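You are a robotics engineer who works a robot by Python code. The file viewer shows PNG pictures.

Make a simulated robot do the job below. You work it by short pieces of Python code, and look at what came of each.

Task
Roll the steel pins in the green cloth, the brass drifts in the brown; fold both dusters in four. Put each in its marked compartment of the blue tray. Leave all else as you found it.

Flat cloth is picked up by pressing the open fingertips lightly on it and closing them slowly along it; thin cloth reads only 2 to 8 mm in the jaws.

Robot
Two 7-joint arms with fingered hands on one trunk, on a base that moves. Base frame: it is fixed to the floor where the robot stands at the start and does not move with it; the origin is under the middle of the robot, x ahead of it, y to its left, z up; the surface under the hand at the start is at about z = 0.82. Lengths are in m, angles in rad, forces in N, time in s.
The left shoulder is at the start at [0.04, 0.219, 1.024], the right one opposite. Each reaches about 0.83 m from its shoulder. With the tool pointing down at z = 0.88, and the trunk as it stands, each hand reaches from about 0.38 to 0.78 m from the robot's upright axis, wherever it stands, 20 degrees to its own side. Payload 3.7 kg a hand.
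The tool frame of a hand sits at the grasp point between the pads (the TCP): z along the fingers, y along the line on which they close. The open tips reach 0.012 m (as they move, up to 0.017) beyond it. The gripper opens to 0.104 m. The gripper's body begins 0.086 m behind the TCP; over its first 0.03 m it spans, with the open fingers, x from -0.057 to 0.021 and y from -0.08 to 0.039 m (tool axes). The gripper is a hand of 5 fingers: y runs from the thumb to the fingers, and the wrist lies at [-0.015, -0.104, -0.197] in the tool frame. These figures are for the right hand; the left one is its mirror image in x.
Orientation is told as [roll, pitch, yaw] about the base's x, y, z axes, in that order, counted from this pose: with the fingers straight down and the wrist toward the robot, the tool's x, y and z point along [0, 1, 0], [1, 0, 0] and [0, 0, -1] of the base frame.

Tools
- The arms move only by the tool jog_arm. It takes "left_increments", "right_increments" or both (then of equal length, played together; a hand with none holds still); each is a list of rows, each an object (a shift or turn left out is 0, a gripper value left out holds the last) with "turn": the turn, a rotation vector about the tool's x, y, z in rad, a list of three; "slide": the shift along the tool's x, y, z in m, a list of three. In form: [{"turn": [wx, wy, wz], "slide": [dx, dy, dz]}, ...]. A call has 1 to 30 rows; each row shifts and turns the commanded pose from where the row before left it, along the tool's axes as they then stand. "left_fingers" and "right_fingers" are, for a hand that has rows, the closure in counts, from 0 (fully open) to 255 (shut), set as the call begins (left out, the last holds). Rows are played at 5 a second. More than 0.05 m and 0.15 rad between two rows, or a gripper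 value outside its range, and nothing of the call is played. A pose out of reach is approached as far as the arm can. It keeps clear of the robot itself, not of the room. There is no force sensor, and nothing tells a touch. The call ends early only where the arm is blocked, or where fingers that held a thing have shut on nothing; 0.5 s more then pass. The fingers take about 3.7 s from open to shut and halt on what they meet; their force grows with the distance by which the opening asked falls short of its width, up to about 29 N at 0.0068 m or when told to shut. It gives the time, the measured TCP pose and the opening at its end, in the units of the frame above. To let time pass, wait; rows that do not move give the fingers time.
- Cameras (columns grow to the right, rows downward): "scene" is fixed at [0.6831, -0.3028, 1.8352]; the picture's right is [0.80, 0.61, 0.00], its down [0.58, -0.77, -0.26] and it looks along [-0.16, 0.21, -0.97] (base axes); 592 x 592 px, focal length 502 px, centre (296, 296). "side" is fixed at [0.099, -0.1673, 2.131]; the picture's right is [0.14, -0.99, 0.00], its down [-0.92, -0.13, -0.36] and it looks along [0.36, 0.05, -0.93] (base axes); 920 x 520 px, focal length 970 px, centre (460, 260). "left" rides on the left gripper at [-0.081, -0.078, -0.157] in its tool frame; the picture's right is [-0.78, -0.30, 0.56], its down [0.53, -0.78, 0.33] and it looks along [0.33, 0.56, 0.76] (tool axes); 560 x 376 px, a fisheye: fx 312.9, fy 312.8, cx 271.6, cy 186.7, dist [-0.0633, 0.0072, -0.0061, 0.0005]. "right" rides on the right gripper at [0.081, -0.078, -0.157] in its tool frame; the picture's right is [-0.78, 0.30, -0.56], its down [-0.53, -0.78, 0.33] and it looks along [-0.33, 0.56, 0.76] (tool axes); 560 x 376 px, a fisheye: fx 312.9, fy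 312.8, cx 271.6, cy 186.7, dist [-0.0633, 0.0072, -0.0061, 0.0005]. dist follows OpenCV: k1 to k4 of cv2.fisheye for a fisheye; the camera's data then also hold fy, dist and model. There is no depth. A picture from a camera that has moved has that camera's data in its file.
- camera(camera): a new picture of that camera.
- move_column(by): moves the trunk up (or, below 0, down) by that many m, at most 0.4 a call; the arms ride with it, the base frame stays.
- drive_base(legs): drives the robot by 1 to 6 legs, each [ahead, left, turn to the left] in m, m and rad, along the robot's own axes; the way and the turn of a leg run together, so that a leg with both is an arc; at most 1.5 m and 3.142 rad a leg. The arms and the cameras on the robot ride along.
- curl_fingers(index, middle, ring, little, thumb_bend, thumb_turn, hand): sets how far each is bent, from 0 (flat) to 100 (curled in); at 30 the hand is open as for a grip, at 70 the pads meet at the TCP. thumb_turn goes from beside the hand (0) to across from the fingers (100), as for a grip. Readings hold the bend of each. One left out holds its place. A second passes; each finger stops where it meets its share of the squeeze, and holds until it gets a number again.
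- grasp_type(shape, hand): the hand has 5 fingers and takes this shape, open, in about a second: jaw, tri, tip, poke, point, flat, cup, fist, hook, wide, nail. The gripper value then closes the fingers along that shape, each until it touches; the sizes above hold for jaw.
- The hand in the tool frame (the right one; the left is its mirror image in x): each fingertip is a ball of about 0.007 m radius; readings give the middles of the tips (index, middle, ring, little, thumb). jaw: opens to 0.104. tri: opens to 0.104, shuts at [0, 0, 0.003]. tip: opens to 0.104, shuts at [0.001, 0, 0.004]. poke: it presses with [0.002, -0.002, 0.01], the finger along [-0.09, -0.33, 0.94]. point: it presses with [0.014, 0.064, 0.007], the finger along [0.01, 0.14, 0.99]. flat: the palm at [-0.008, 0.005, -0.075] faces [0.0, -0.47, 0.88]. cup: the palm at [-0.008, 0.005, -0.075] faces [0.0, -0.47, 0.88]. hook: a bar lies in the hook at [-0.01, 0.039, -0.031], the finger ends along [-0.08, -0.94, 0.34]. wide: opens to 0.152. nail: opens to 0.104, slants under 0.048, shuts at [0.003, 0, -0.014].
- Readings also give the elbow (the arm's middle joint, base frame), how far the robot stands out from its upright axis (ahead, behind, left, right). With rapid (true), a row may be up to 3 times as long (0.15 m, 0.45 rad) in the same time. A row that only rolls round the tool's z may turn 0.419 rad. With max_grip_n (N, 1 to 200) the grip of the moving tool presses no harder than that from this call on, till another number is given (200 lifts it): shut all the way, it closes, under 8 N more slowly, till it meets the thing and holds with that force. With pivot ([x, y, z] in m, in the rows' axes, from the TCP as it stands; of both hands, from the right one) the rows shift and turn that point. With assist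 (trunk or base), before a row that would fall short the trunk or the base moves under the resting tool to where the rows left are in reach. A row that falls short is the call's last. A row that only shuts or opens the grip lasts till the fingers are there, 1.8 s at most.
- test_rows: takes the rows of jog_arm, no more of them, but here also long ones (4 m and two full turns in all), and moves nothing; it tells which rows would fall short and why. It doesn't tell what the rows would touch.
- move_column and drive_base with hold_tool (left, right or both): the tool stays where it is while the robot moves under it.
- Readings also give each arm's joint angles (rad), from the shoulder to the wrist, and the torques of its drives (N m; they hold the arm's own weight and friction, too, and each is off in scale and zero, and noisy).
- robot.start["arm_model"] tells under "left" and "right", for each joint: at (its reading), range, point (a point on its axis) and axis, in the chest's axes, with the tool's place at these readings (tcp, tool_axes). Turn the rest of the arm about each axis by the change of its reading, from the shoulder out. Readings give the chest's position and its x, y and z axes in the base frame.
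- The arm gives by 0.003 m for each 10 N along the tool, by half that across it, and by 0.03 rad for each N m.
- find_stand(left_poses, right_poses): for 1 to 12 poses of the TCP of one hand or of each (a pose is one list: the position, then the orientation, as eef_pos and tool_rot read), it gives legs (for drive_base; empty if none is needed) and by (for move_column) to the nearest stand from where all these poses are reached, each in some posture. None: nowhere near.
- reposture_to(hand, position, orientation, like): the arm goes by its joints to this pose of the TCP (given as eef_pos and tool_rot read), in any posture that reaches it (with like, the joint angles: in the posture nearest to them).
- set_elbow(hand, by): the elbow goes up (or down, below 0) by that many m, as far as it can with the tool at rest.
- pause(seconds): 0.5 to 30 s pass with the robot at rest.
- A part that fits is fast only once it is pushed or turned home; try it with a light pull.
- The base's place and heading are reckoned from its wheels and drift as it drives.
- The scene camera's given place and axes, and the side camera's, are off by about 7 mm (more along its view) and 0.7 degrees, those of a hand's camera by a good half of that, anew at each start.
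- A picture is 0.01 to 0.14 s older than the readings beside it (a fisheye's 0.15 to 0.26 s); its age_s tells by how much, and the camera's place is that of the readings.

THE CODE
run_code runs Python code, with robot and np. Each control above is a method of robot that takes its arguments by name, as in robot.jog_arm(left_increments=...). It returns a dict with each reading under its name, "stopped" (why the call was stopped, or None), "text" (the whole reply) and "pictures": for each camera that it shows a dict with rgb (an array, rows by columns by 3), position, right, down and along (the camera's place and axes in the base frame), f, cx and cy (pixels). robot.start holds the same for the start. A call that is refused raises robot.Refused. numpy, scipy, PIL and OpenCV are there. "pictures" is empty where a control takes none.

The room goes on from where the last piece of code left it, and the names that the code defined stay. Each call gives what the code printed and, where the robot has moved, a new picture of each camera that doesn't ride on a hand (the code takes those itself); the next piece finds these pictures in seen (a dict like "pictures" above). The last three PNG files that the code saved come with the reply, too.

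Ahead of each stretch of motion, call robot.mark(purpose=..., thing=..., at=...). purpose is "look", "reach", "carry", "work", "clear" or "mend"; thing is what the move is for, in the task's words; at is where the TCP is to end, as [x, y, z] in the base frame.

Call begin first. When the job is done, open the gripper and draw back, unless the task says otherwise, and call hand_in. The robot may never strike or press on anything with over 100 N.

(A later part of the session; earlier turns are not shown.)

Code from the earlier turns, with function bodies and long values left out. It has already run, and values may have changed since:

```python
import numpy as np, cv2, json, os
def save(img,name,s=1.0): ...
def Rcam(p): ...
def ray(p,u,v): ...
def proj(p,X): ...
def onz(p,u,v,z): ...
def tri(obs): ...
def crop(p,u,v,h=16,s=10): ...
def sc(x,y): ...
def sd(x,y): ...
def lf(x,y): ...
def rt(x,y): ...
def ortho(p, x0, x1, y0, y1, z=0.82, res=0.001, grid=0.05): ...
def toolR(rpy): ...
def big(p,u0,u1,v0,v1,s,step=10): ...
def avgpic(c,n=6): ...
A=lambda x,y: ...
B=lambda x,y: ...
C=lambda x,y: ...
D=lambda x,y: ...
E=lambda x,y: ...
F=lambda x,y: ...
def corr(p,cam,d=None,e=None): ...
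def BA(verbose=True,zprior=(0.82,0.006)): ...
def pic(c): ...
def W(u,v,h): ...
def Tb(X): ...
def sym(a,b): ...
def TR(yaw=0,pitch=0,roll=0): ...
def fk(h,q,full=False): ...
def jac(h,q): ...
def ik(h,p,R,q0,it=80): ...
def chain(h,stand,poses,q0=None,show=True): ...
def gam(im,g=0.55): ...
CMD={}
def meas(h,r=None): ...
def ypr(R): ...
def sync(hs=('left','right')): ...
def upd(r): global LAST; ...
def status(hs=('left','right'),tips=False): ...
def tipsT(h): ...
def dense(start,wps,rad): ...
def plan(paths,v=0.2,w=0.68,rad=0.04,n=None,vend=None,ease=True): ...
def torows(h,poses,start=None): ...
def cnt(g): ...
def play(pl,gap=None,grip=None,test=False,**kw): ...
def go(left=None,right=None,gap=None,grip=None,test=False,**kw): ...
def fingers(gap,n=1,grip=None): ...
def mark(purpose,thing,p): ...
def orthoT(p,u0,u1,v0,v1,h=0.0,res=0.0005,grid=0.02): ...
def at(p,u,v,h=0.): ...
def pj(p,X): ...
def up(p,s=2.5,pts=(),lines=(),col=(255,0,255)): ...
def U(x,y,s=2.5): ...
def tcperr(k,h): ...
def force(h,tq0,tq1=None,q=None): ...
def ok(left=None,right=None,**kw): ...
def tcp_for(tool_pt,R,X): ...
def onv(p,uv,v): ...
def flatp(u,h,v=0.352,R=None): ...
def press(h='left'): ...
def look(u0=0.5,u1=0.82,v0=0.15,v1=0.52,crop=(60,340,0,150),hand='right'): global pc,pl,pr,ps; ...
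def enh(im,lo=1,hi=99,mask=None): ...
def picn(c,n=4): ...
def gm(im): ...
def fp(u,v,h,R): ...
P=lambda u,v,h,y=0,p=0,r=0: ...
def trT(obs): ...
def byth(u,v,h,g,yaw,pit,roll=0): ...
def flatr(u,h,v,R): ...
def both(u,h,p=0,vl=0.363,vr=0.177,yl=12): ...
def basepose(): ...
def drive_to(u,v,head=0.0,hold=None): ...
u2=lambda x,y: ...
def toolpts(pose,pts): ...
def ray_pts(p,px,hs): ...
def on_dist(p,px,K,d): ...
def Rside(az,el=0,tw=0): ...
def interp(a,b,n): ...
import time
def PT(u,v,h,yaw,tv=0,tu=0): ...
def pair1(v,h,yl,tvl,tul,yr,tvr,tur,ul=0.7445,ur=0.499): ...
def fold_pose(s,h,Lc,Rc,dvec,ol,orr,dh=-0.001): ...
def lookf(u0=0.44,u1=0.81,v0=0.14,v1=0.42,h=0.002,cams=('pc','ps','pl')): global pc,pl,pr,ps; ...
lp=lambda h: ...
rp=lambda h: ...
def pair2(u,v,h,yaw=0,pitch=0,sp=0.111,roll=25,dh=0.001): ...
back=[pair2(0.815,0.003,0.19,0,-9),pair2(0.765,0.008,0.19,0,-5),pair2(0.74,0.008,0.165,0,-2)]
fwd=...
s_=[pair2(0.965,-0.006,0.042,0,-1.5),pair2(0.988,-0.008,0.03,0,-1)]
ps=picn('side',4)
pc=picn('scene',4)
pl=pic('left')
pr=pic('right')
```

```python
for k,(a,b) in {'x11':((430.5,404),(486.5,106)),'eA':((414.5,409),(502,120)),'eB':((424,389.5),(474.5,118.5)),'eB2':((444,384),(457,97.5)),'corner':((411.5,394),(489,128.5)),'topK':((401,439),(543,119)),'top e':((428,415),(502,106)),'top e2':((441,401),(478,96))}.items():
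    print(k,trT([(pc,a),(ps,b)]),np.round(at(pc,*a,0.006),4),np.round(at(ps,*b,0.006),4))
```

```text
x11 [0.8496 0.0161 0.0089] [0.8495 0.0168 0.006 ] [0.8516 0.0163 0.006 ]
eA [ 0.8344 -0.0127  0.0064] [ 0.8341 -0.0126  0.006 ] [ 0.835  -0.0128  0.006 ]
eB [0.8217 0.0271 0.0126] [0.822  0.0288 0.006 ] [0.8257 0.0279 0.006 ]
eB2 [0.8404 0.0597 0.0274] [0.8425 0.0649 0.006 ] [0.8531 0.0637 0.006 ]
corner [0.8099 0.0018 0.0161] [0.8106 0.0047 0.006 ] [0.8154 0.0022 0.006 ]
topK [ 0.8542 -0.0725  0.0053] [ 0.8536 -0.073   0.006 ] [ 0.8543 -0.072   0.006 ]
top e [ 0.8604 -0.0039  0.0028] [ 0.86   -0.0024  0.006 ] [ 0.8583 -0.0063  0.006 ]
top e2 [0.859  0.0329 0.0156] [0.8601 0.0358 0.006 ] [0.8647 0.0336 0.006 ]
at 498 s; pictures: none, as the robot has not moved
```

```python
mark('mend','blue duster',(0.90,-0.03,0.38))
st_=(0.268,0.026,1.093,0.1)
L=[P(0.985,0.055,0.07,0,-2,-25),P(0.95,0.14,0.13,-6,-5,-22),P(0.89,0.23,0.16,-10,-8,-20)]
Rr=[P(0.985,-0.062,0.06,0,-2,24),P(0.955,-0.05,0.20,0,-16,18),P(0.91,-0.03,0.38,0,-36,12)]
chain('left',st_,L); chain('right',st_,Rr)
g,t=ok(left=L,right=Rr,v=0.13); print(g)
if g:
    print(fingers({'left':0.028,'right':0.0},n=4,grip=10))
    status()
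    print(go(left=L,right=Rr,v=0.13))
    status()
```

```text
left [0.985 0.055 0.07 ] err 0.000 margin 0.62 [ 1.48  0.22 -1.49  0.8   1.37 -0.77  0.76] elbow [0.62 0.3  0.25]
   left [0.95 0.14 0.13] err 0.000 margin 0.92 [ 1.51  0.52 -1.36  1.14  1.38 -0.9   0.63] elbow [0.59 0.39 0.26]
   left [0.89 0.23 0.16] err 0.000 margin 1.05 [ 1.48  0.85 -1.26  1.46  1.45 -0.95  0.51] elbow [0.53 0.47 0.26]
   right [ 0.985 -0.062  0.06 ] err 0.000 margin 0.53 [ 1.5   0.35 -1.6   0.87 -1.62  0.71 -2.47] elbow [ 0.61 -0.28  0.25]
   right [ 0.955 -0.05   0.2  ] err 0.000 margin 0.87 [ 1.79  0.5  -1.7   1.32 -1.98  0.79 -2.01] elbow [ 0.59 -0.32  0.33]
   right [ 0.91 -0.03  0.38] err 0.000 margin 0.65 [ 2.11  0.5  -1.7   1.55 -2.21  0.97 -1.79] elbow [ 0.55 -0.33  0.42]
True
True
t 500.4 base [0.268 0.026] head 0.1 chest z 1.092
  left [0.9878 0.0482 0.0304] [ -0.1  -0.8 -25.1] meas-cmd mm [-0.2  0.7  0.4] gap 0.0266 bend [59.0, 93.0, 95.0, 96.0, 61.0, 100.0] 
      elbow [0.62 0.28 0.24] q [1.487, 0.183, -1.672, 0.737, 1.55, -0.654, 0.724] tq [27.51, -1.3, 5.1, 1.97, -0.29, 1.18, -0.08]
  right [ 0.9884 -0.0638  0.0312] [ 0.1 -1.  24.8] meas-cmd mm [ 0.4 -0.3  0.2] gap 0.0089 bend [70.0, 100.0, 100.0, 100.0, 67.0, 100.0] 
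      elbow [ 0.61 -0.28  0.25] q [1.522, 0.326, -1.752, 0.819, -1.457, 0.618, -2.519] tq [20.11, 0.29, 5.58, -1.05, -0.01, -0.83, 0.01]
True
t 504.6 base [0.268 0.026] head 0.1 chest z 1.091
  left [0.8896 0.231  0.16  ] [-10.2  -7.9 -20.2] meas-cmd mm [-0.4  1.   0. ] gap 0.0266 bend [59.0, 93.0, 95.0, 96.0, 61.0, 100.0] 
      elbow [0.52 0.48 0.31] q [1.735, 0.885, -1.646, 1.463, 1.641, -0.784, 0.506] tq [20.9, -2.91, 7.84, 1.77, -0.37, 1.16, -0.2]
  right [ 0.9104 -0.0307  0.3804] [  0.  -35.7  12.2] meas-cmd mm [ 0.4 -0.7  0.4] gap 0.0089 bend [70.0, 100.0, 100.0, 100.0, 67.0, 100.0] 
      elbow [ 0.54 -0.32  0.45] q [2.239, 0.476, -1.868, 1.543, -2.136, 0.878, -1.714] tq [15.19, 0.07, 6.45, -3.74, -0.81, -0.4, 0.03]
at 505 s; pictures: scene, side
```

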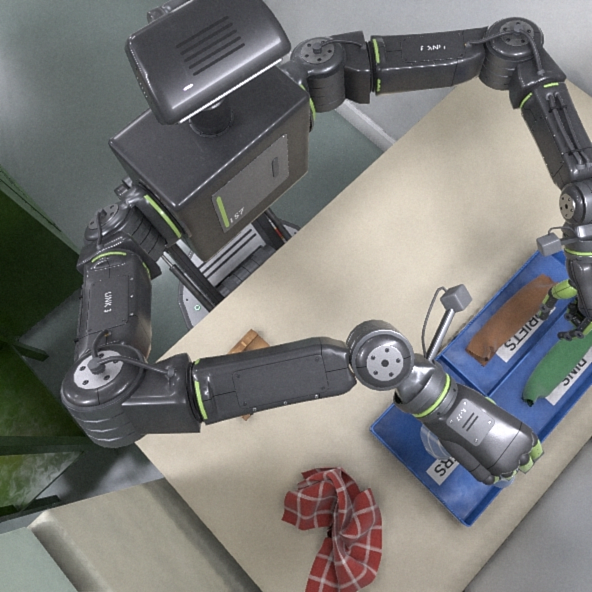

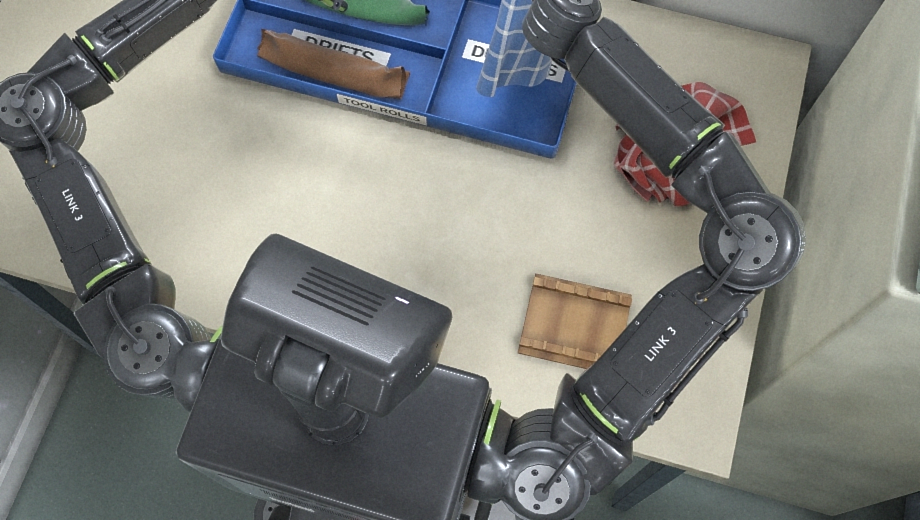

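```python
drive_to(0.18,0.16,0)
st_=(0.18,0.16,1.093,0)
L=[P(0.70,0.38,0.17,-35,-10,-20)]
Rr=[P(0.68,0.16,0.38,0,-42,8)]
chain('left',st_,L); chain('right',st_,Rr)
g,t=ok(left=L,right=Rr,v=0.12); print(g)
if g:
    print(go(left=L,right=Rr,v=0.12))
    time.sleep(2.5)
    status()
    pl=pic('left'); pr=pic('right'); pc=picn('scene',2); ps=picn('side',2)
    save(np.hstack([gam(pl['rgb'],0.8),gam(pr['rgb'],0.8)]),'a.png',1.6)
```

```text
drive None [ 0.176  0.16  -0.086]
   left [0.7  0.38 0.17] err 0.000 margin 0.87 [ 1.49  1.09 -1.28  1.64  1.94 -1.   -0.06] elbow [0.38 0.65 0.27]
   right [0.68 0.16 0.38] err 0.000 margin 0.49 [ 2.33  0.43 -1.72  2.02 -2.28  1.36 -1.38] elbow [ 0.44 -0.17  0.48]
True
True
t 512.1 base [0.176 0.16 ] head -0.1 chest z 1.091
  left [0.7004 0.38   0.1697] [-34.9 -10.  -19.9] meas-cmd mm [ 0.4  0.  -0.3] gap 0.0266 bend [59.0, 93.0, 95.0, 96.0, 61.0, 100.0] 
      elbow [0.38 0.65 0.28] q [1.627, 1.105, -1.457, 1.641, 2.016, -0.939, -0.086] tq [16.05, -1.63, 7.74, 3.36, -0.13, 1.17, -0.07]
  right [0.6799 0.1595 0.3793] [ -0. -42.   8.] meas-cmd mm [-0.1 -0.5 -0.7] gap 0.0089 bend [70.0, 100.0, 100.0, 100.0, 67.0, 100.0] 
      elbow [ 0.42 -0.17  0.49] q [2.414, 0.419, -1.806, 2.023, -2.241, 1.304, -1.333] tq [12.46, 1.38, 5.58, -4.0, -1.09, 0.1, -0.03]
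at 515 s; pictures: scene, side, a.png
```

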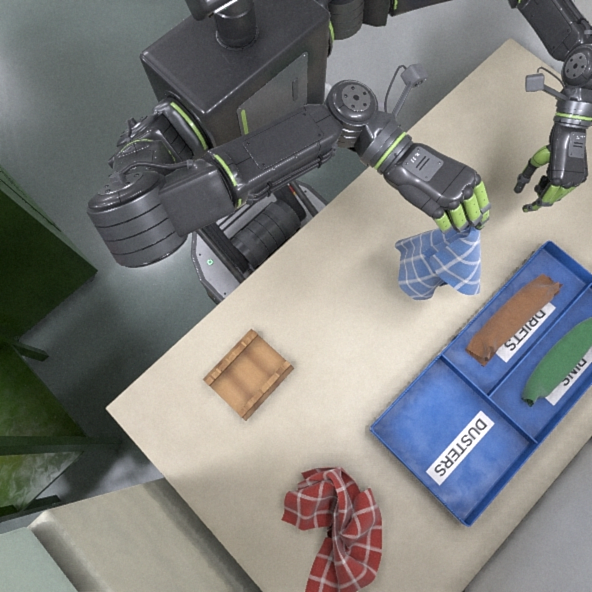

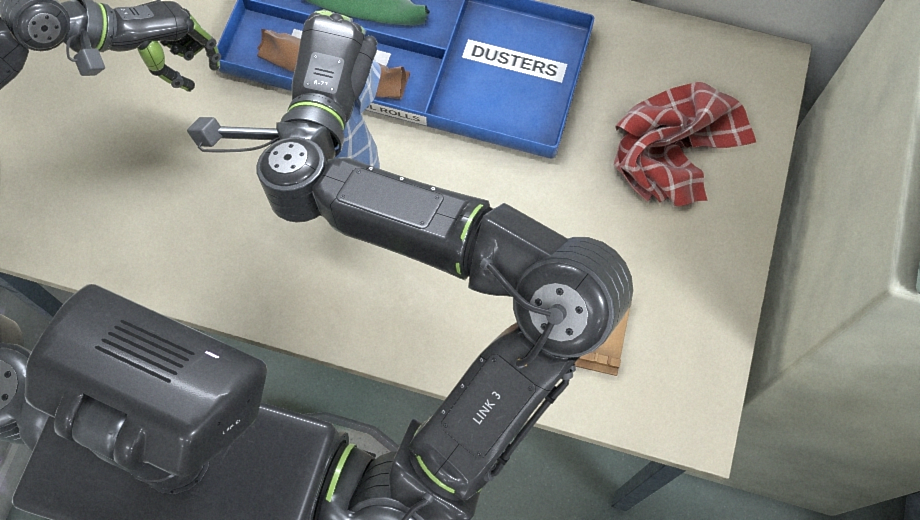

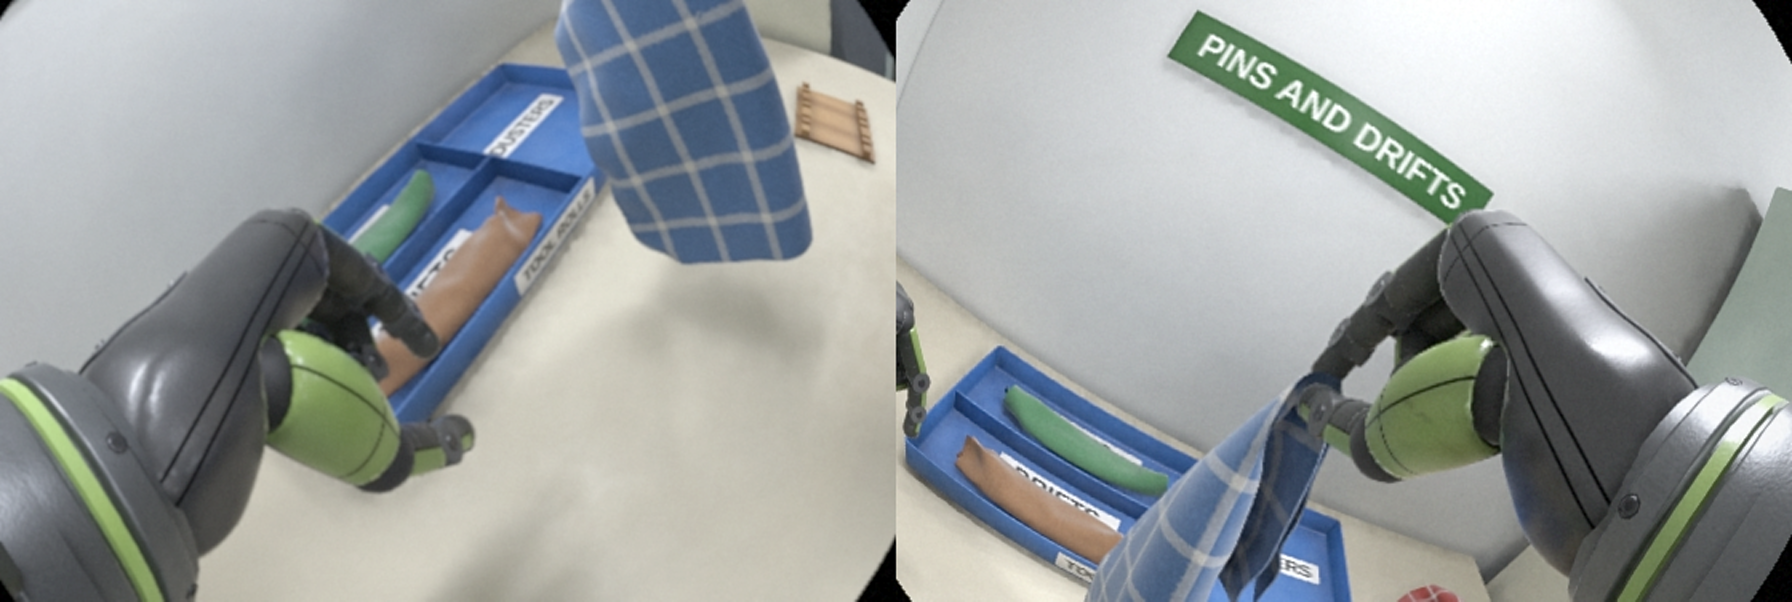

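```python
pc=picn('scene',4); ps=picn('side',3)
save(big(pc,385,500,205,315,9,10),'a.png')
save(big(pr,100,300,210,376,5,10),'b.png')
save(big(ps,320,410,40,190,6,10),'c.png')
```

```text
at 518 s; pictures: a.png, b.png, c.png
```

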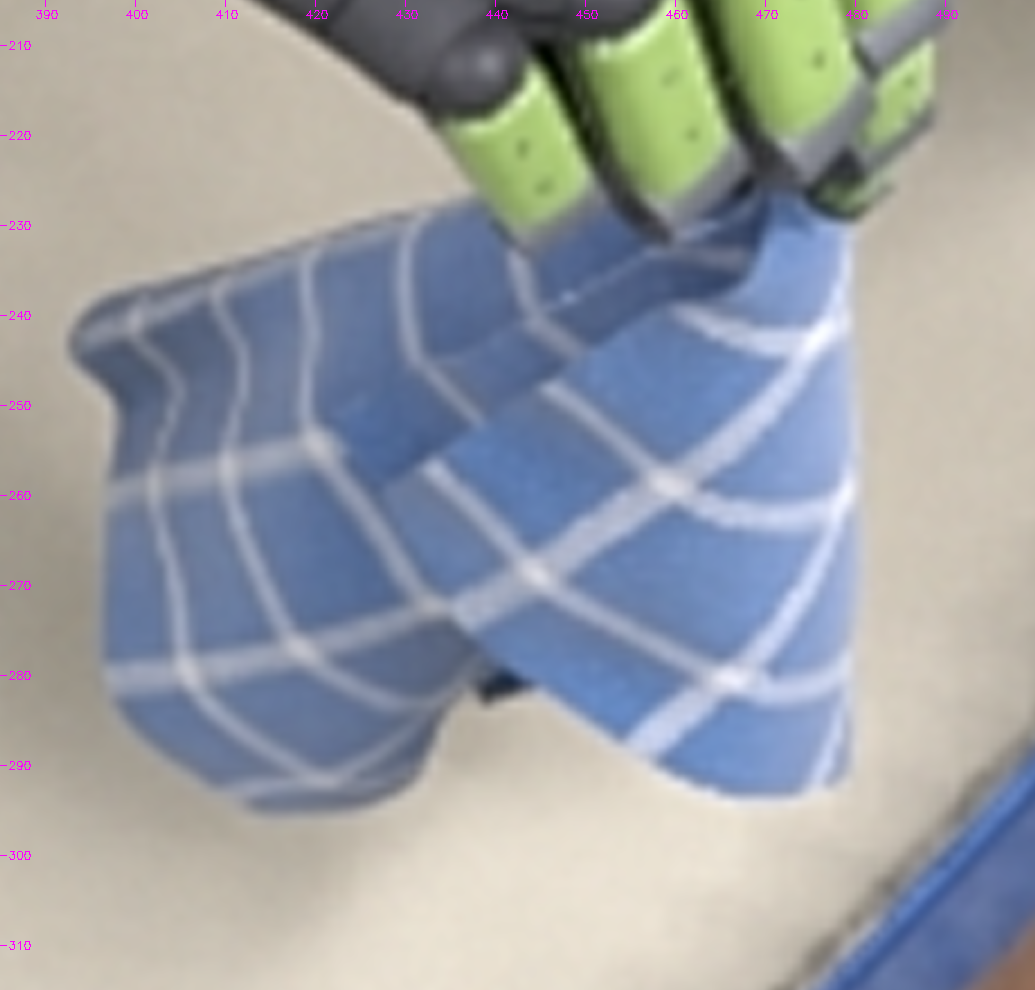

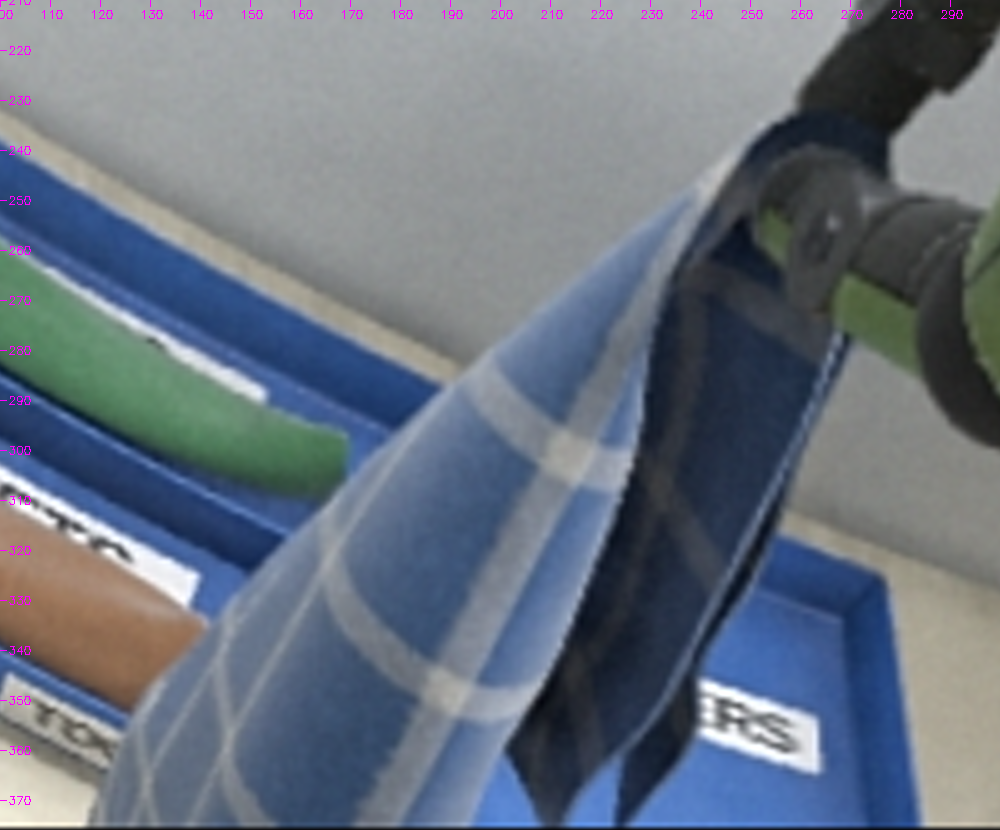

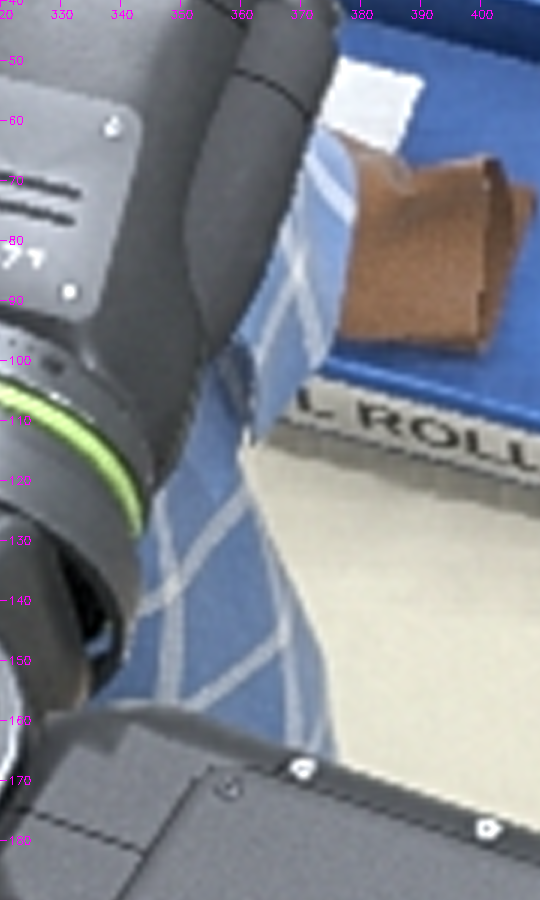

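```python
pl=picn('left',3); pc=picn('scene',3)
save(big(pl,330,530,0,190,5,10),'a.png')
def epi(p1,px,p2,hs_):
    return [(round(h,3),np.round(at(p1,*px,h)[:2],3),np.round(pj(p2,at(p1,*px,h)),0)) for h in hs_]
for nm,px in (('corner?',(426,165)),('right end',(503,158)),('left bend',(394,143))):
    print(nm); 
    for e in epi(pl,px,pc,(0.05,0.07,0.09,0.11,0.13)): print('  ',e)
```

```text
corner?
   (0.05, array([0.671, 0.178]), array([422., 280.]))
   (0.07, array([0.665, 0.195]), array([428., 269.]))
   (0.09, array([0.66 , 0.213]), array([435., 258.]))
   (0.11, array([0.655, 0.23 ]), array([441., 247.]))
   (0.13, array([0.649, 0.248]), array([448., 235.]))
right end
   (0.05, array([0.576, 0.119]), array([367., 268.]))
   (0.07, array([0.578, 0.141]), array([377., 258.]))
   (0.09, array([0.579, 0.162]), array([386., 247.]))
   (0.11, array([0.58 , 0.184]), array([396., 237.]))
   (0.13, array([0.582, 0.206]), array([406., 226.]))
left bend
   (0.05, array([0.723, 0.16 ]), array([436., 304.]))
   (0.07, array([0.714, 0.179]), array([441., 291.]))
   (0.09, array([0.705, 0.198]), array([447., 279.]))
   (0.11, array([0.696, 0.216]), array([453., 266.]))
   (0.13, array([0.687, 0.235]), array([459., 252.]))
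at 519 s; pictures: a.png
```

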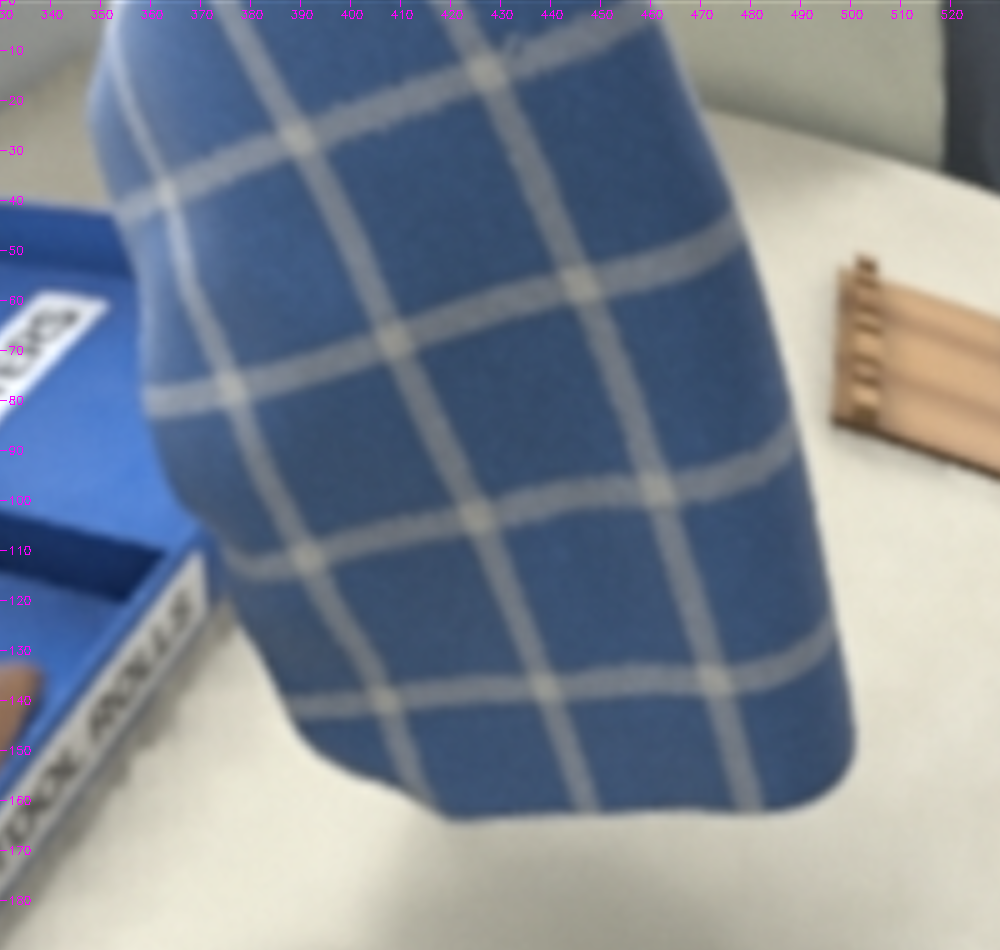

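```python
def RsideL(az,el=0,tw=0):
    Mv=np.diag([1,-1,1]); return Mv@Rside(-az,el,tw)@np.diag([-1,1,1])
print(np.round(RsideL(-70,-25,5),2),np.linalg.det(RsideL(-70,-25,5)))
st_=(0.176,0.16,1.091,-0.1)
Rp=PT(0.725,0.08,0.385,-52,18,16)
Lq=(np.array([0.635,0.27,0.135]),RsideL(-66,-28,5))
chain('right',st_,interp(CMD['right'],Rp,3))
chain('left',st_,interp(CMD['left'],Lq,3)+[(np.array([0.66,0.15,0.115]),Lq[1])])
print(ok(left=[Lq],right=[Rp],v=0.1))
```

```text
[[-0.06  0.95  0.31]
 [ 0.43  0.31 -0.85]
 [-0.9   0.08 -0.42]] 0.9999999999999998
   right [0.695 0.133 0.382] err 0.000 margin 0.56 [ 2.35  0.4  -1.71  1.83 -2.02  1.45 -1.31] elbow [ 0.43 -0.16  0.48]
   right [0.71  0.107 0.383] err 0.000 margin 0.48 [ 2.36  0.37 -1.73  1.61 -1.77  1.52 -1.25] elbow [ 0.43 -0.15  0.49]
   right [0.725 0.08  0.385] err 0.000 margin 0.41 [ 2.37  0.33 -1.79  1.35 -1.52  1.6  -1.22] elbow [ 0.43 -0.14  0.49]
   left [0.678 0.343 0.158] err 0.000 margin 0.60 [ 1.46  1.22 -1.39  1.91  1.75 -0.63  0.47] elbow [0.34 0.67 0.26]
   left [0.657 0.307 0.147] err 0.000 margin 0.33 [ 1.28  1.26 -1.34  2.18  0.95 -0.49  1.51] elbow [0.33 0.68 0.24]
   left [0.635 0.27  0.135] err 0.000 margin 0.11 [ 0.67  1.07 -0.83  2.4   0.34 -0.87  2.13] elbow [0.33 0.65 0.15]
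   left [0.66  0.15  0.115] err 0.000 margin 0.29 [ 0.6   0.48 -0.83  2.23  0.12 -1.16  1.89] elbow [0.39 0.51 0.04]
(True, 'every row is in reach')
at 519 s; pictures: scene, side
```

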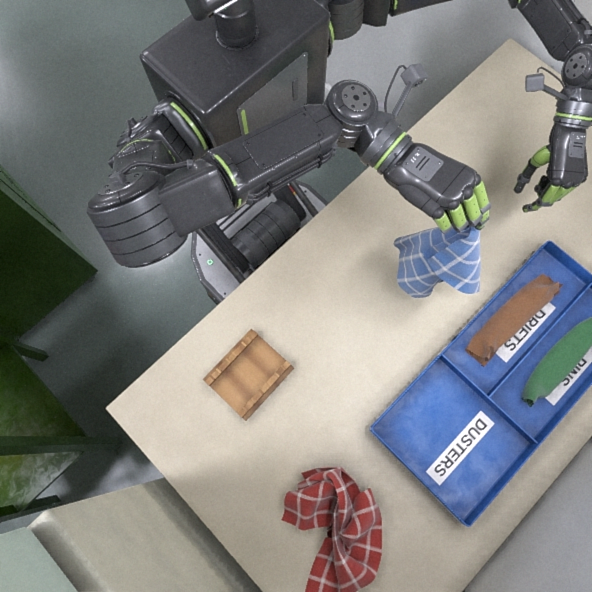

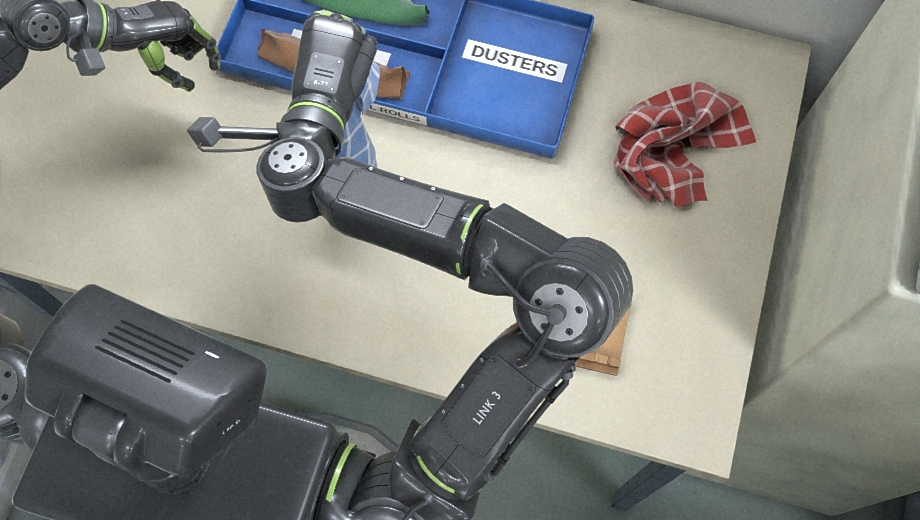

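```python
Lq=(np.array([0.665,0.285,0.155]),RsideL(-72,-45,5))
chain('left',st_,interp(CMD['left'],Lq,2)+[(np.array([0.67,0.15,0.115]),Lq[1])])
g,t=ok(left=[Lq],right=[Rp],v=0.1)
if g:
    print(go(left=[Lq],right=[Rp],v=0.08,gap={'left':0.05}))
    time.sleep(3.0)
    status()
    pl=pic('left'); pr=pic('right'); pc=picn('scene',2); ps=picn('side',2)
    save(np.hstack([gam(pl['rgb'],0.8),gam(pr['rgb'],0.8)]),'a.png',1.6)
```

```text
left [0.682 0.332 0.162] err 0.000 margin 0.56 [ 1.55  1.18 -1.45  1.96  1.53 -0.69  0.8 ] elbow [0.36 0.67 0.27]
   left [0.665 0.285 0.155] err 0.000 margin 0.28 [ 1.37  1.1  -1.32  2.23  0.84 -0.91  1.83] elbow [0.37 0.65 0.24]
   left [0.67  0.15  0.115] err 0.000 margin 0.38 [ 1.14  0.61 -1.22  2.13  0.49 -1.23  1.97] elbow [0.47 0.55 0.17]
True
t 520.7 base [0.176 0.16 ] head -0.1 chest z 1.091
  left [0.6653 0.2844 0.1551] [ 14.4  -3.5 -44.8] meas-cmd mm [ 0.3 -0.6  0.1] gap 0.0492 bend [50.0, 93.0, 95.0, 96.0, 51.0, 100.0] 
      elbow [0.37 0.66 0.27] q [1.592, 1.122, -1.564, 2.244, 0.831, -0.838, 1.927] tq [14.49, -1.26, 7.47, 2.98, -0.86, 0.72, -0.2]
  right [0.7258 0.0798 0.3844] [-48.6   4.   23.4] meas-cmd mm [ 0.8 -0.2 -0.6] gap 0.0089 bend [70.0, 100.0, 100.0, 100.0, 67.0, 100.0] 
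      elbow [ 0.44 -0.15  0.48] q [2.321, 0.346, -1.702, 1.354, -1.578, 1.662, -1.213] tq [14.91, 1.1, 5.47, -2.99, -0.77, -0.17, 0.01]
at 524 s; pictures: scene, side, a.png
```

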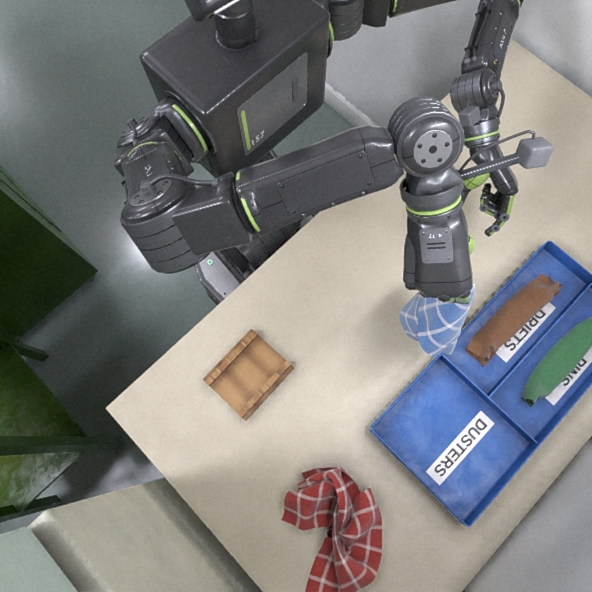

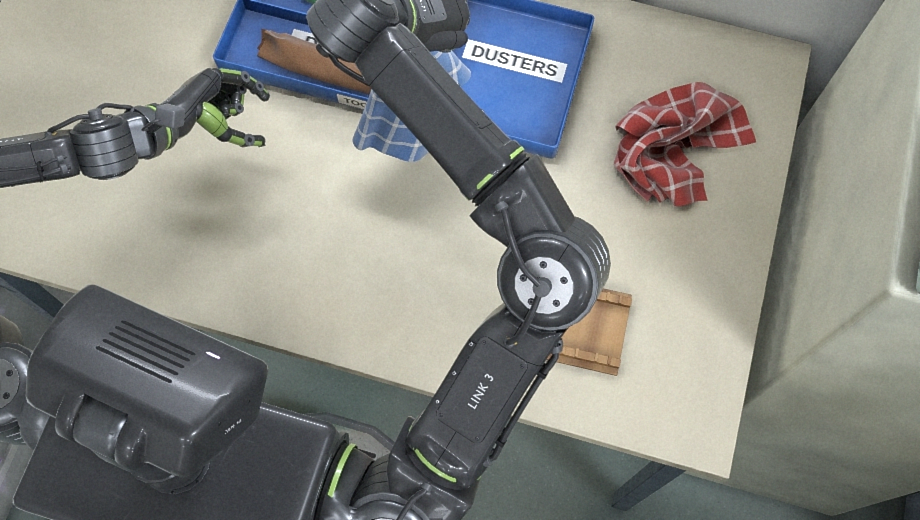

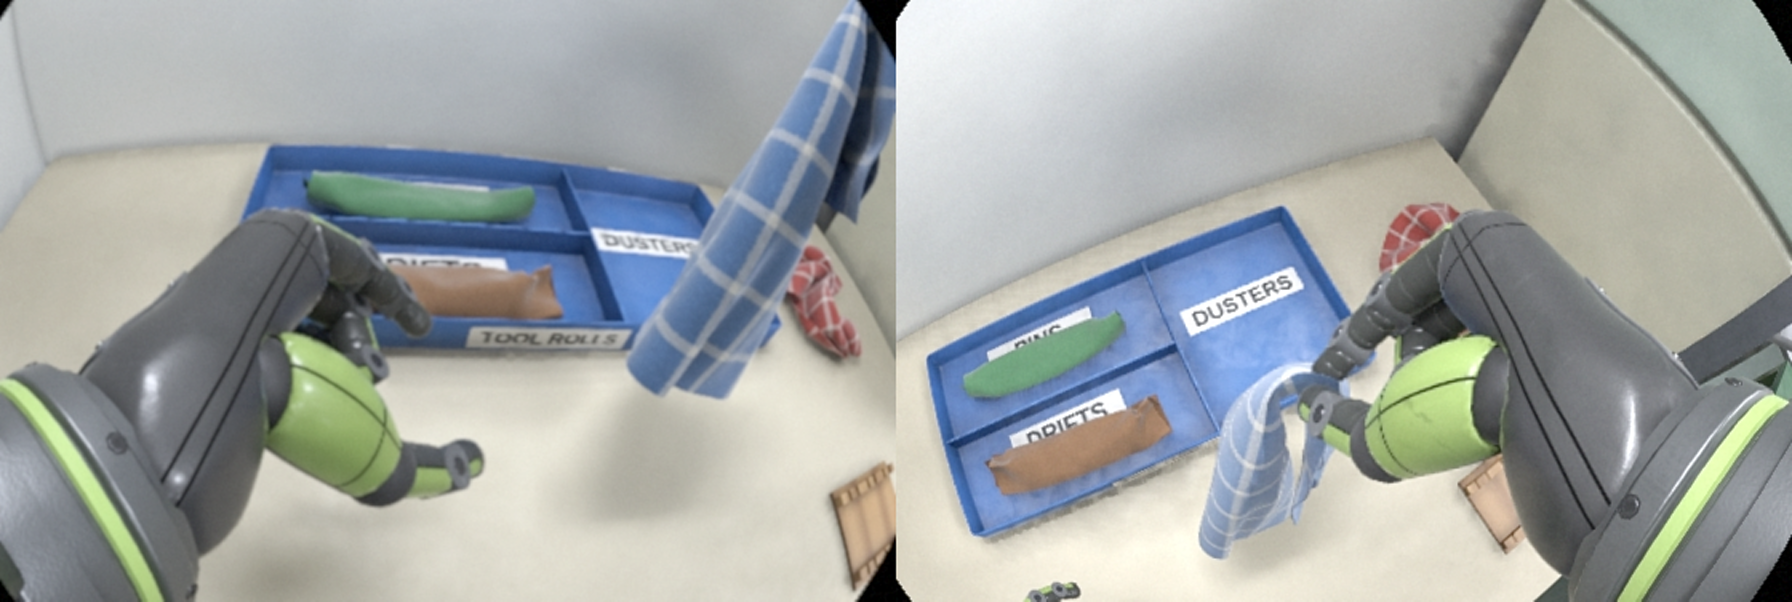

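```python
time.sleep(2.0)
pl=picn('left',3); pr=picn('right',3); ps=picn('side',3)
save(big(pl,380,520,120,260,7,10),'a.png')
save(big(pr,175,295,215,360,7,10),'b.png')
save(big(ps,340,440,80,175,9,10),'c.png')
```

```text
at 525 s; pictures: a.png, b.png, c.png
```

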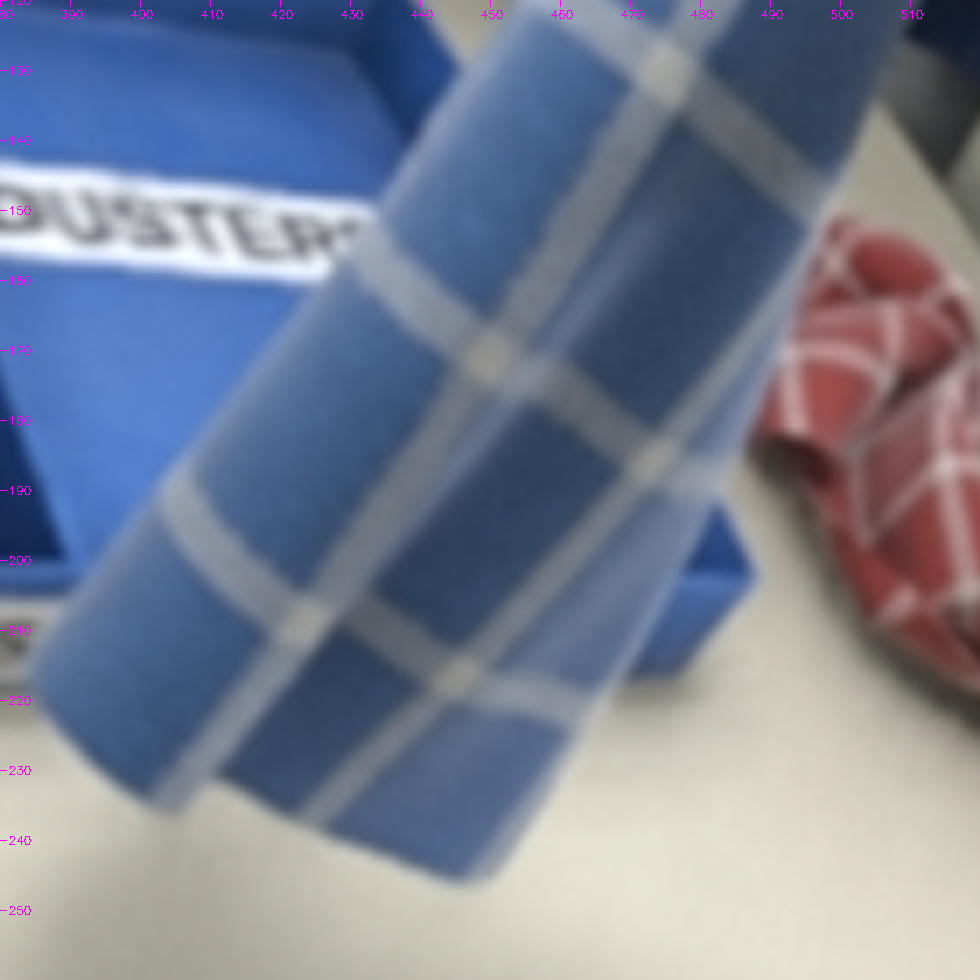

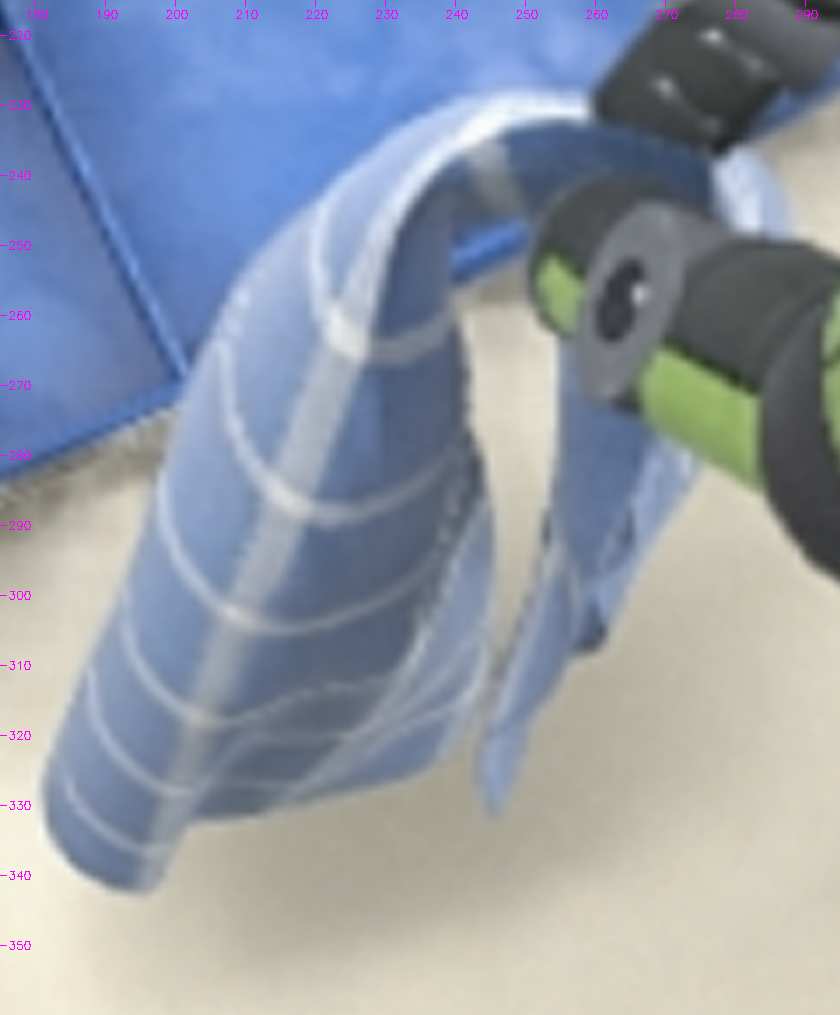

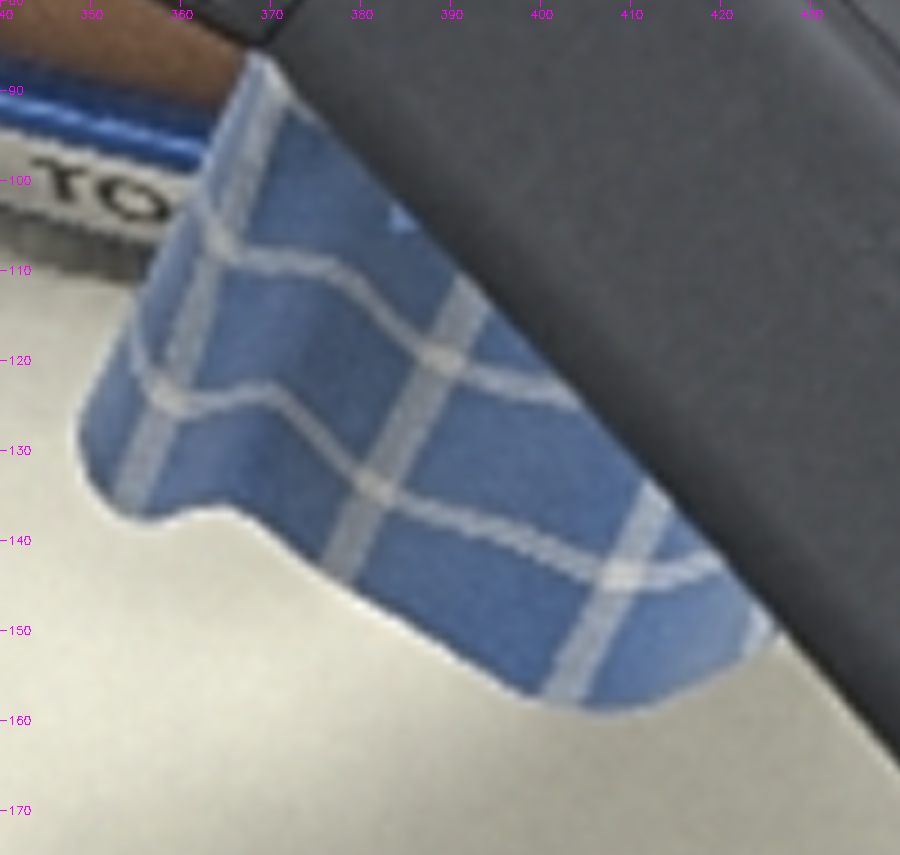

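```python
pl=picn('left',4); pc=picn('scene',3)
save(big(pl,470,560,0,160,7,10),'a.png')
save(big(pc,390,490,275,370,10,10),'b.png')
print('stripe end',trT([(pl,(403,235)),(ps,(354.5,137)),(pr,(196,342))]))
print('tip',trT([(pr,(246,331)),(ps,(384,105))]))
X=trT([(pr,(246,331)),(ps,(384,105))]); print(pj(pl,X),pj(pc,X),pj(pr,X),pj(ps,X))
```

```text
stripe end [0.6896 0.1631 0.1206]
tip [0.6782 0.1067 0.2536]
[533.2931 139.6278] [425.1846 274.7549] [245.8777 330.7911] [383.7856 105.2134]
at 525 s; pictures: a.png, b.png
```

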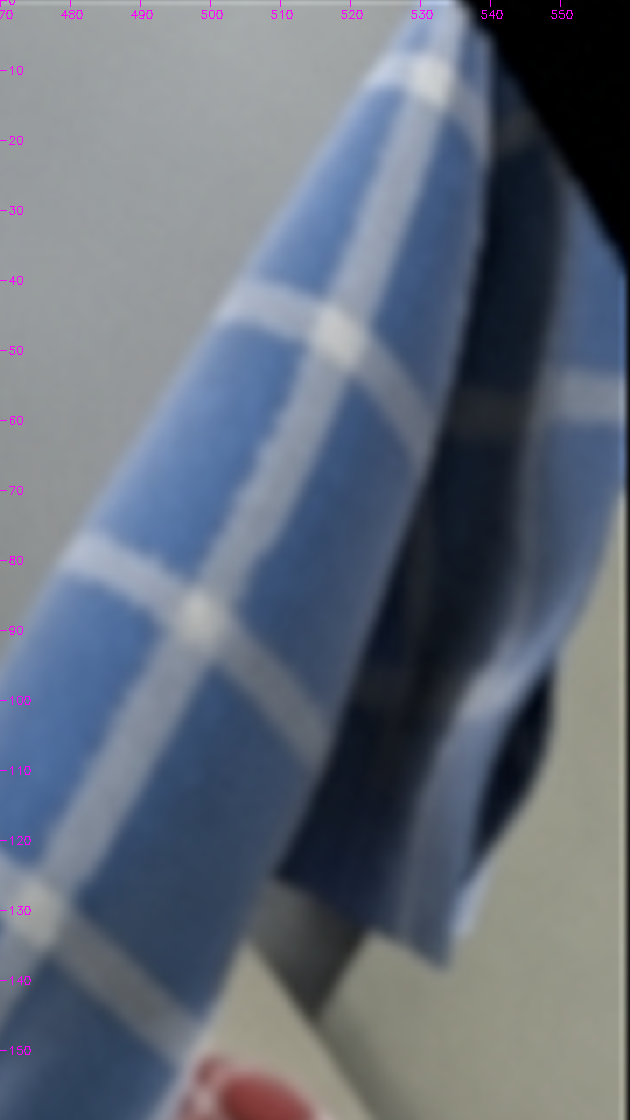

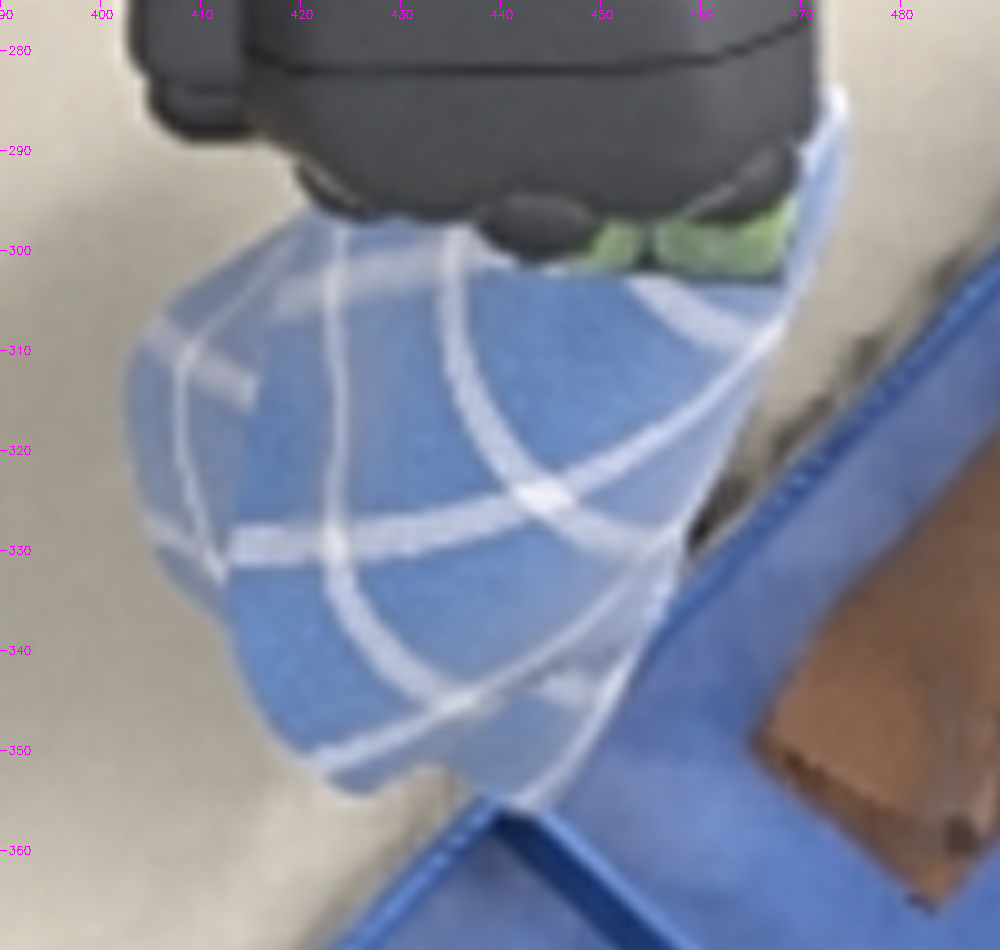

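```python
pr=picn('right',5)
save(gam(np.array(big(pr,232,292,255,340,13,5)),0.8),'a.png')
save(gam(np.array(big(pl,500,560,60,150,11,5)),0.55),'b.png')
def epil(px,hs_): return [(round(h,3),np.round(at(pl,*px,h)[:2],3),np.round(pj(pr,at(pl,*px,h)),0),np.round(pj(pc,at(pl,*px,h)),0)) for h in hs_]
for nm,px in (('K2',(534,138)),('K3?',(536.5,133)),('bulge',(548,104)),('low stripe',(527,134))):
    print(nm)
    for e in epil(px,(0.24,0.25,0.26,0.27,0.28,0.29)): print('  ',e)
print(np.round(Tb(pl['position']),3),np.round(Tb(pr['position']),3))
```

```text
K2
   (0.24, array([0.704, 0.06 ]), array([271., 290.]), array([416., 308.]))
   (0.25, array([0.687, 0.091]), array([255., 317.]), array([422., 286.]))
   (0.26, array([0.67 , 0.122]), array([237., 345.]), array([429., 263.]))
   (0.27, array([0.653, 0.153]), array([218., 374.]), array([435., 241.]))
   (0.28, array([0.635, 0.184]), array([198., 404.]), array([441., 218.]))
   (0.29, array([0.618, 0.215]), array([178., 432.]), array([448., 196.]))
K3?
   (0.24, array([0.715, 0.041]), array([280., 273.]), array([413., 321.]))
   (0.25, array([0.697, 0.075]), array([264., 301.]), array([420., 297.]))
   (0.26, array([0.678, 0.108]), array([245., 331.]), array([427., 273.]))
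   (0.27, array([0.659, 0.141]), array([225., 363.]), array([433., 249.]))
   (0.28, array([0.641, 0.175]), array([204., 395.]), array([440., 224.]))
   (0.29, array([0.622, 0.208]), array([182., 426.]), array([447., 200.]))
bulge
   (0.24, array([ 0.824, -0.136]), array([347., 145.]), array([387., 456.]))
   (0.25, array([ 0.792, -0.081]), array([333., 173.]), array([398., 413.]))
   (0.26, array([ 0.76 , -0.026]), array([315., 208.]), array([408., 370.]))
   (0.27, array([0.728, 0.029]), array([291., 251.]), array([418., 328.]))
   (0.28, array([0.696, 0.084]), array([261., 303.]), array([428., 287.]))
   (0.29, array([0.664, 0.139]), array([226., 360.]), array([438., 247.]))
low stripe
   (0.24, array([0.707, 0.071]), array([260., 292.]), array([422., 305.]))
   (0.25, array([0.69 , 0.101]), array([245., 319.]), array([428., 283.]))
   (0.26, array([0.672, 0.13 ]), array([228., 347.]), array([433., 261.]))
   (0.27, array([0.654, 0.16 ]), array([210., 376.]), array([439., 239.]))
   (0.28, array([0.637, 0.19 ]), array([192., 405.]), array([445., 217.]))
   (0.29, array([0.619, 0.22 ]), array([174., 432.]), array([450., 194.]))
[0.563 0.313 0.322] [0.689 0.138 0.567]
at 525 s; pictures: a.png, b.png
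```

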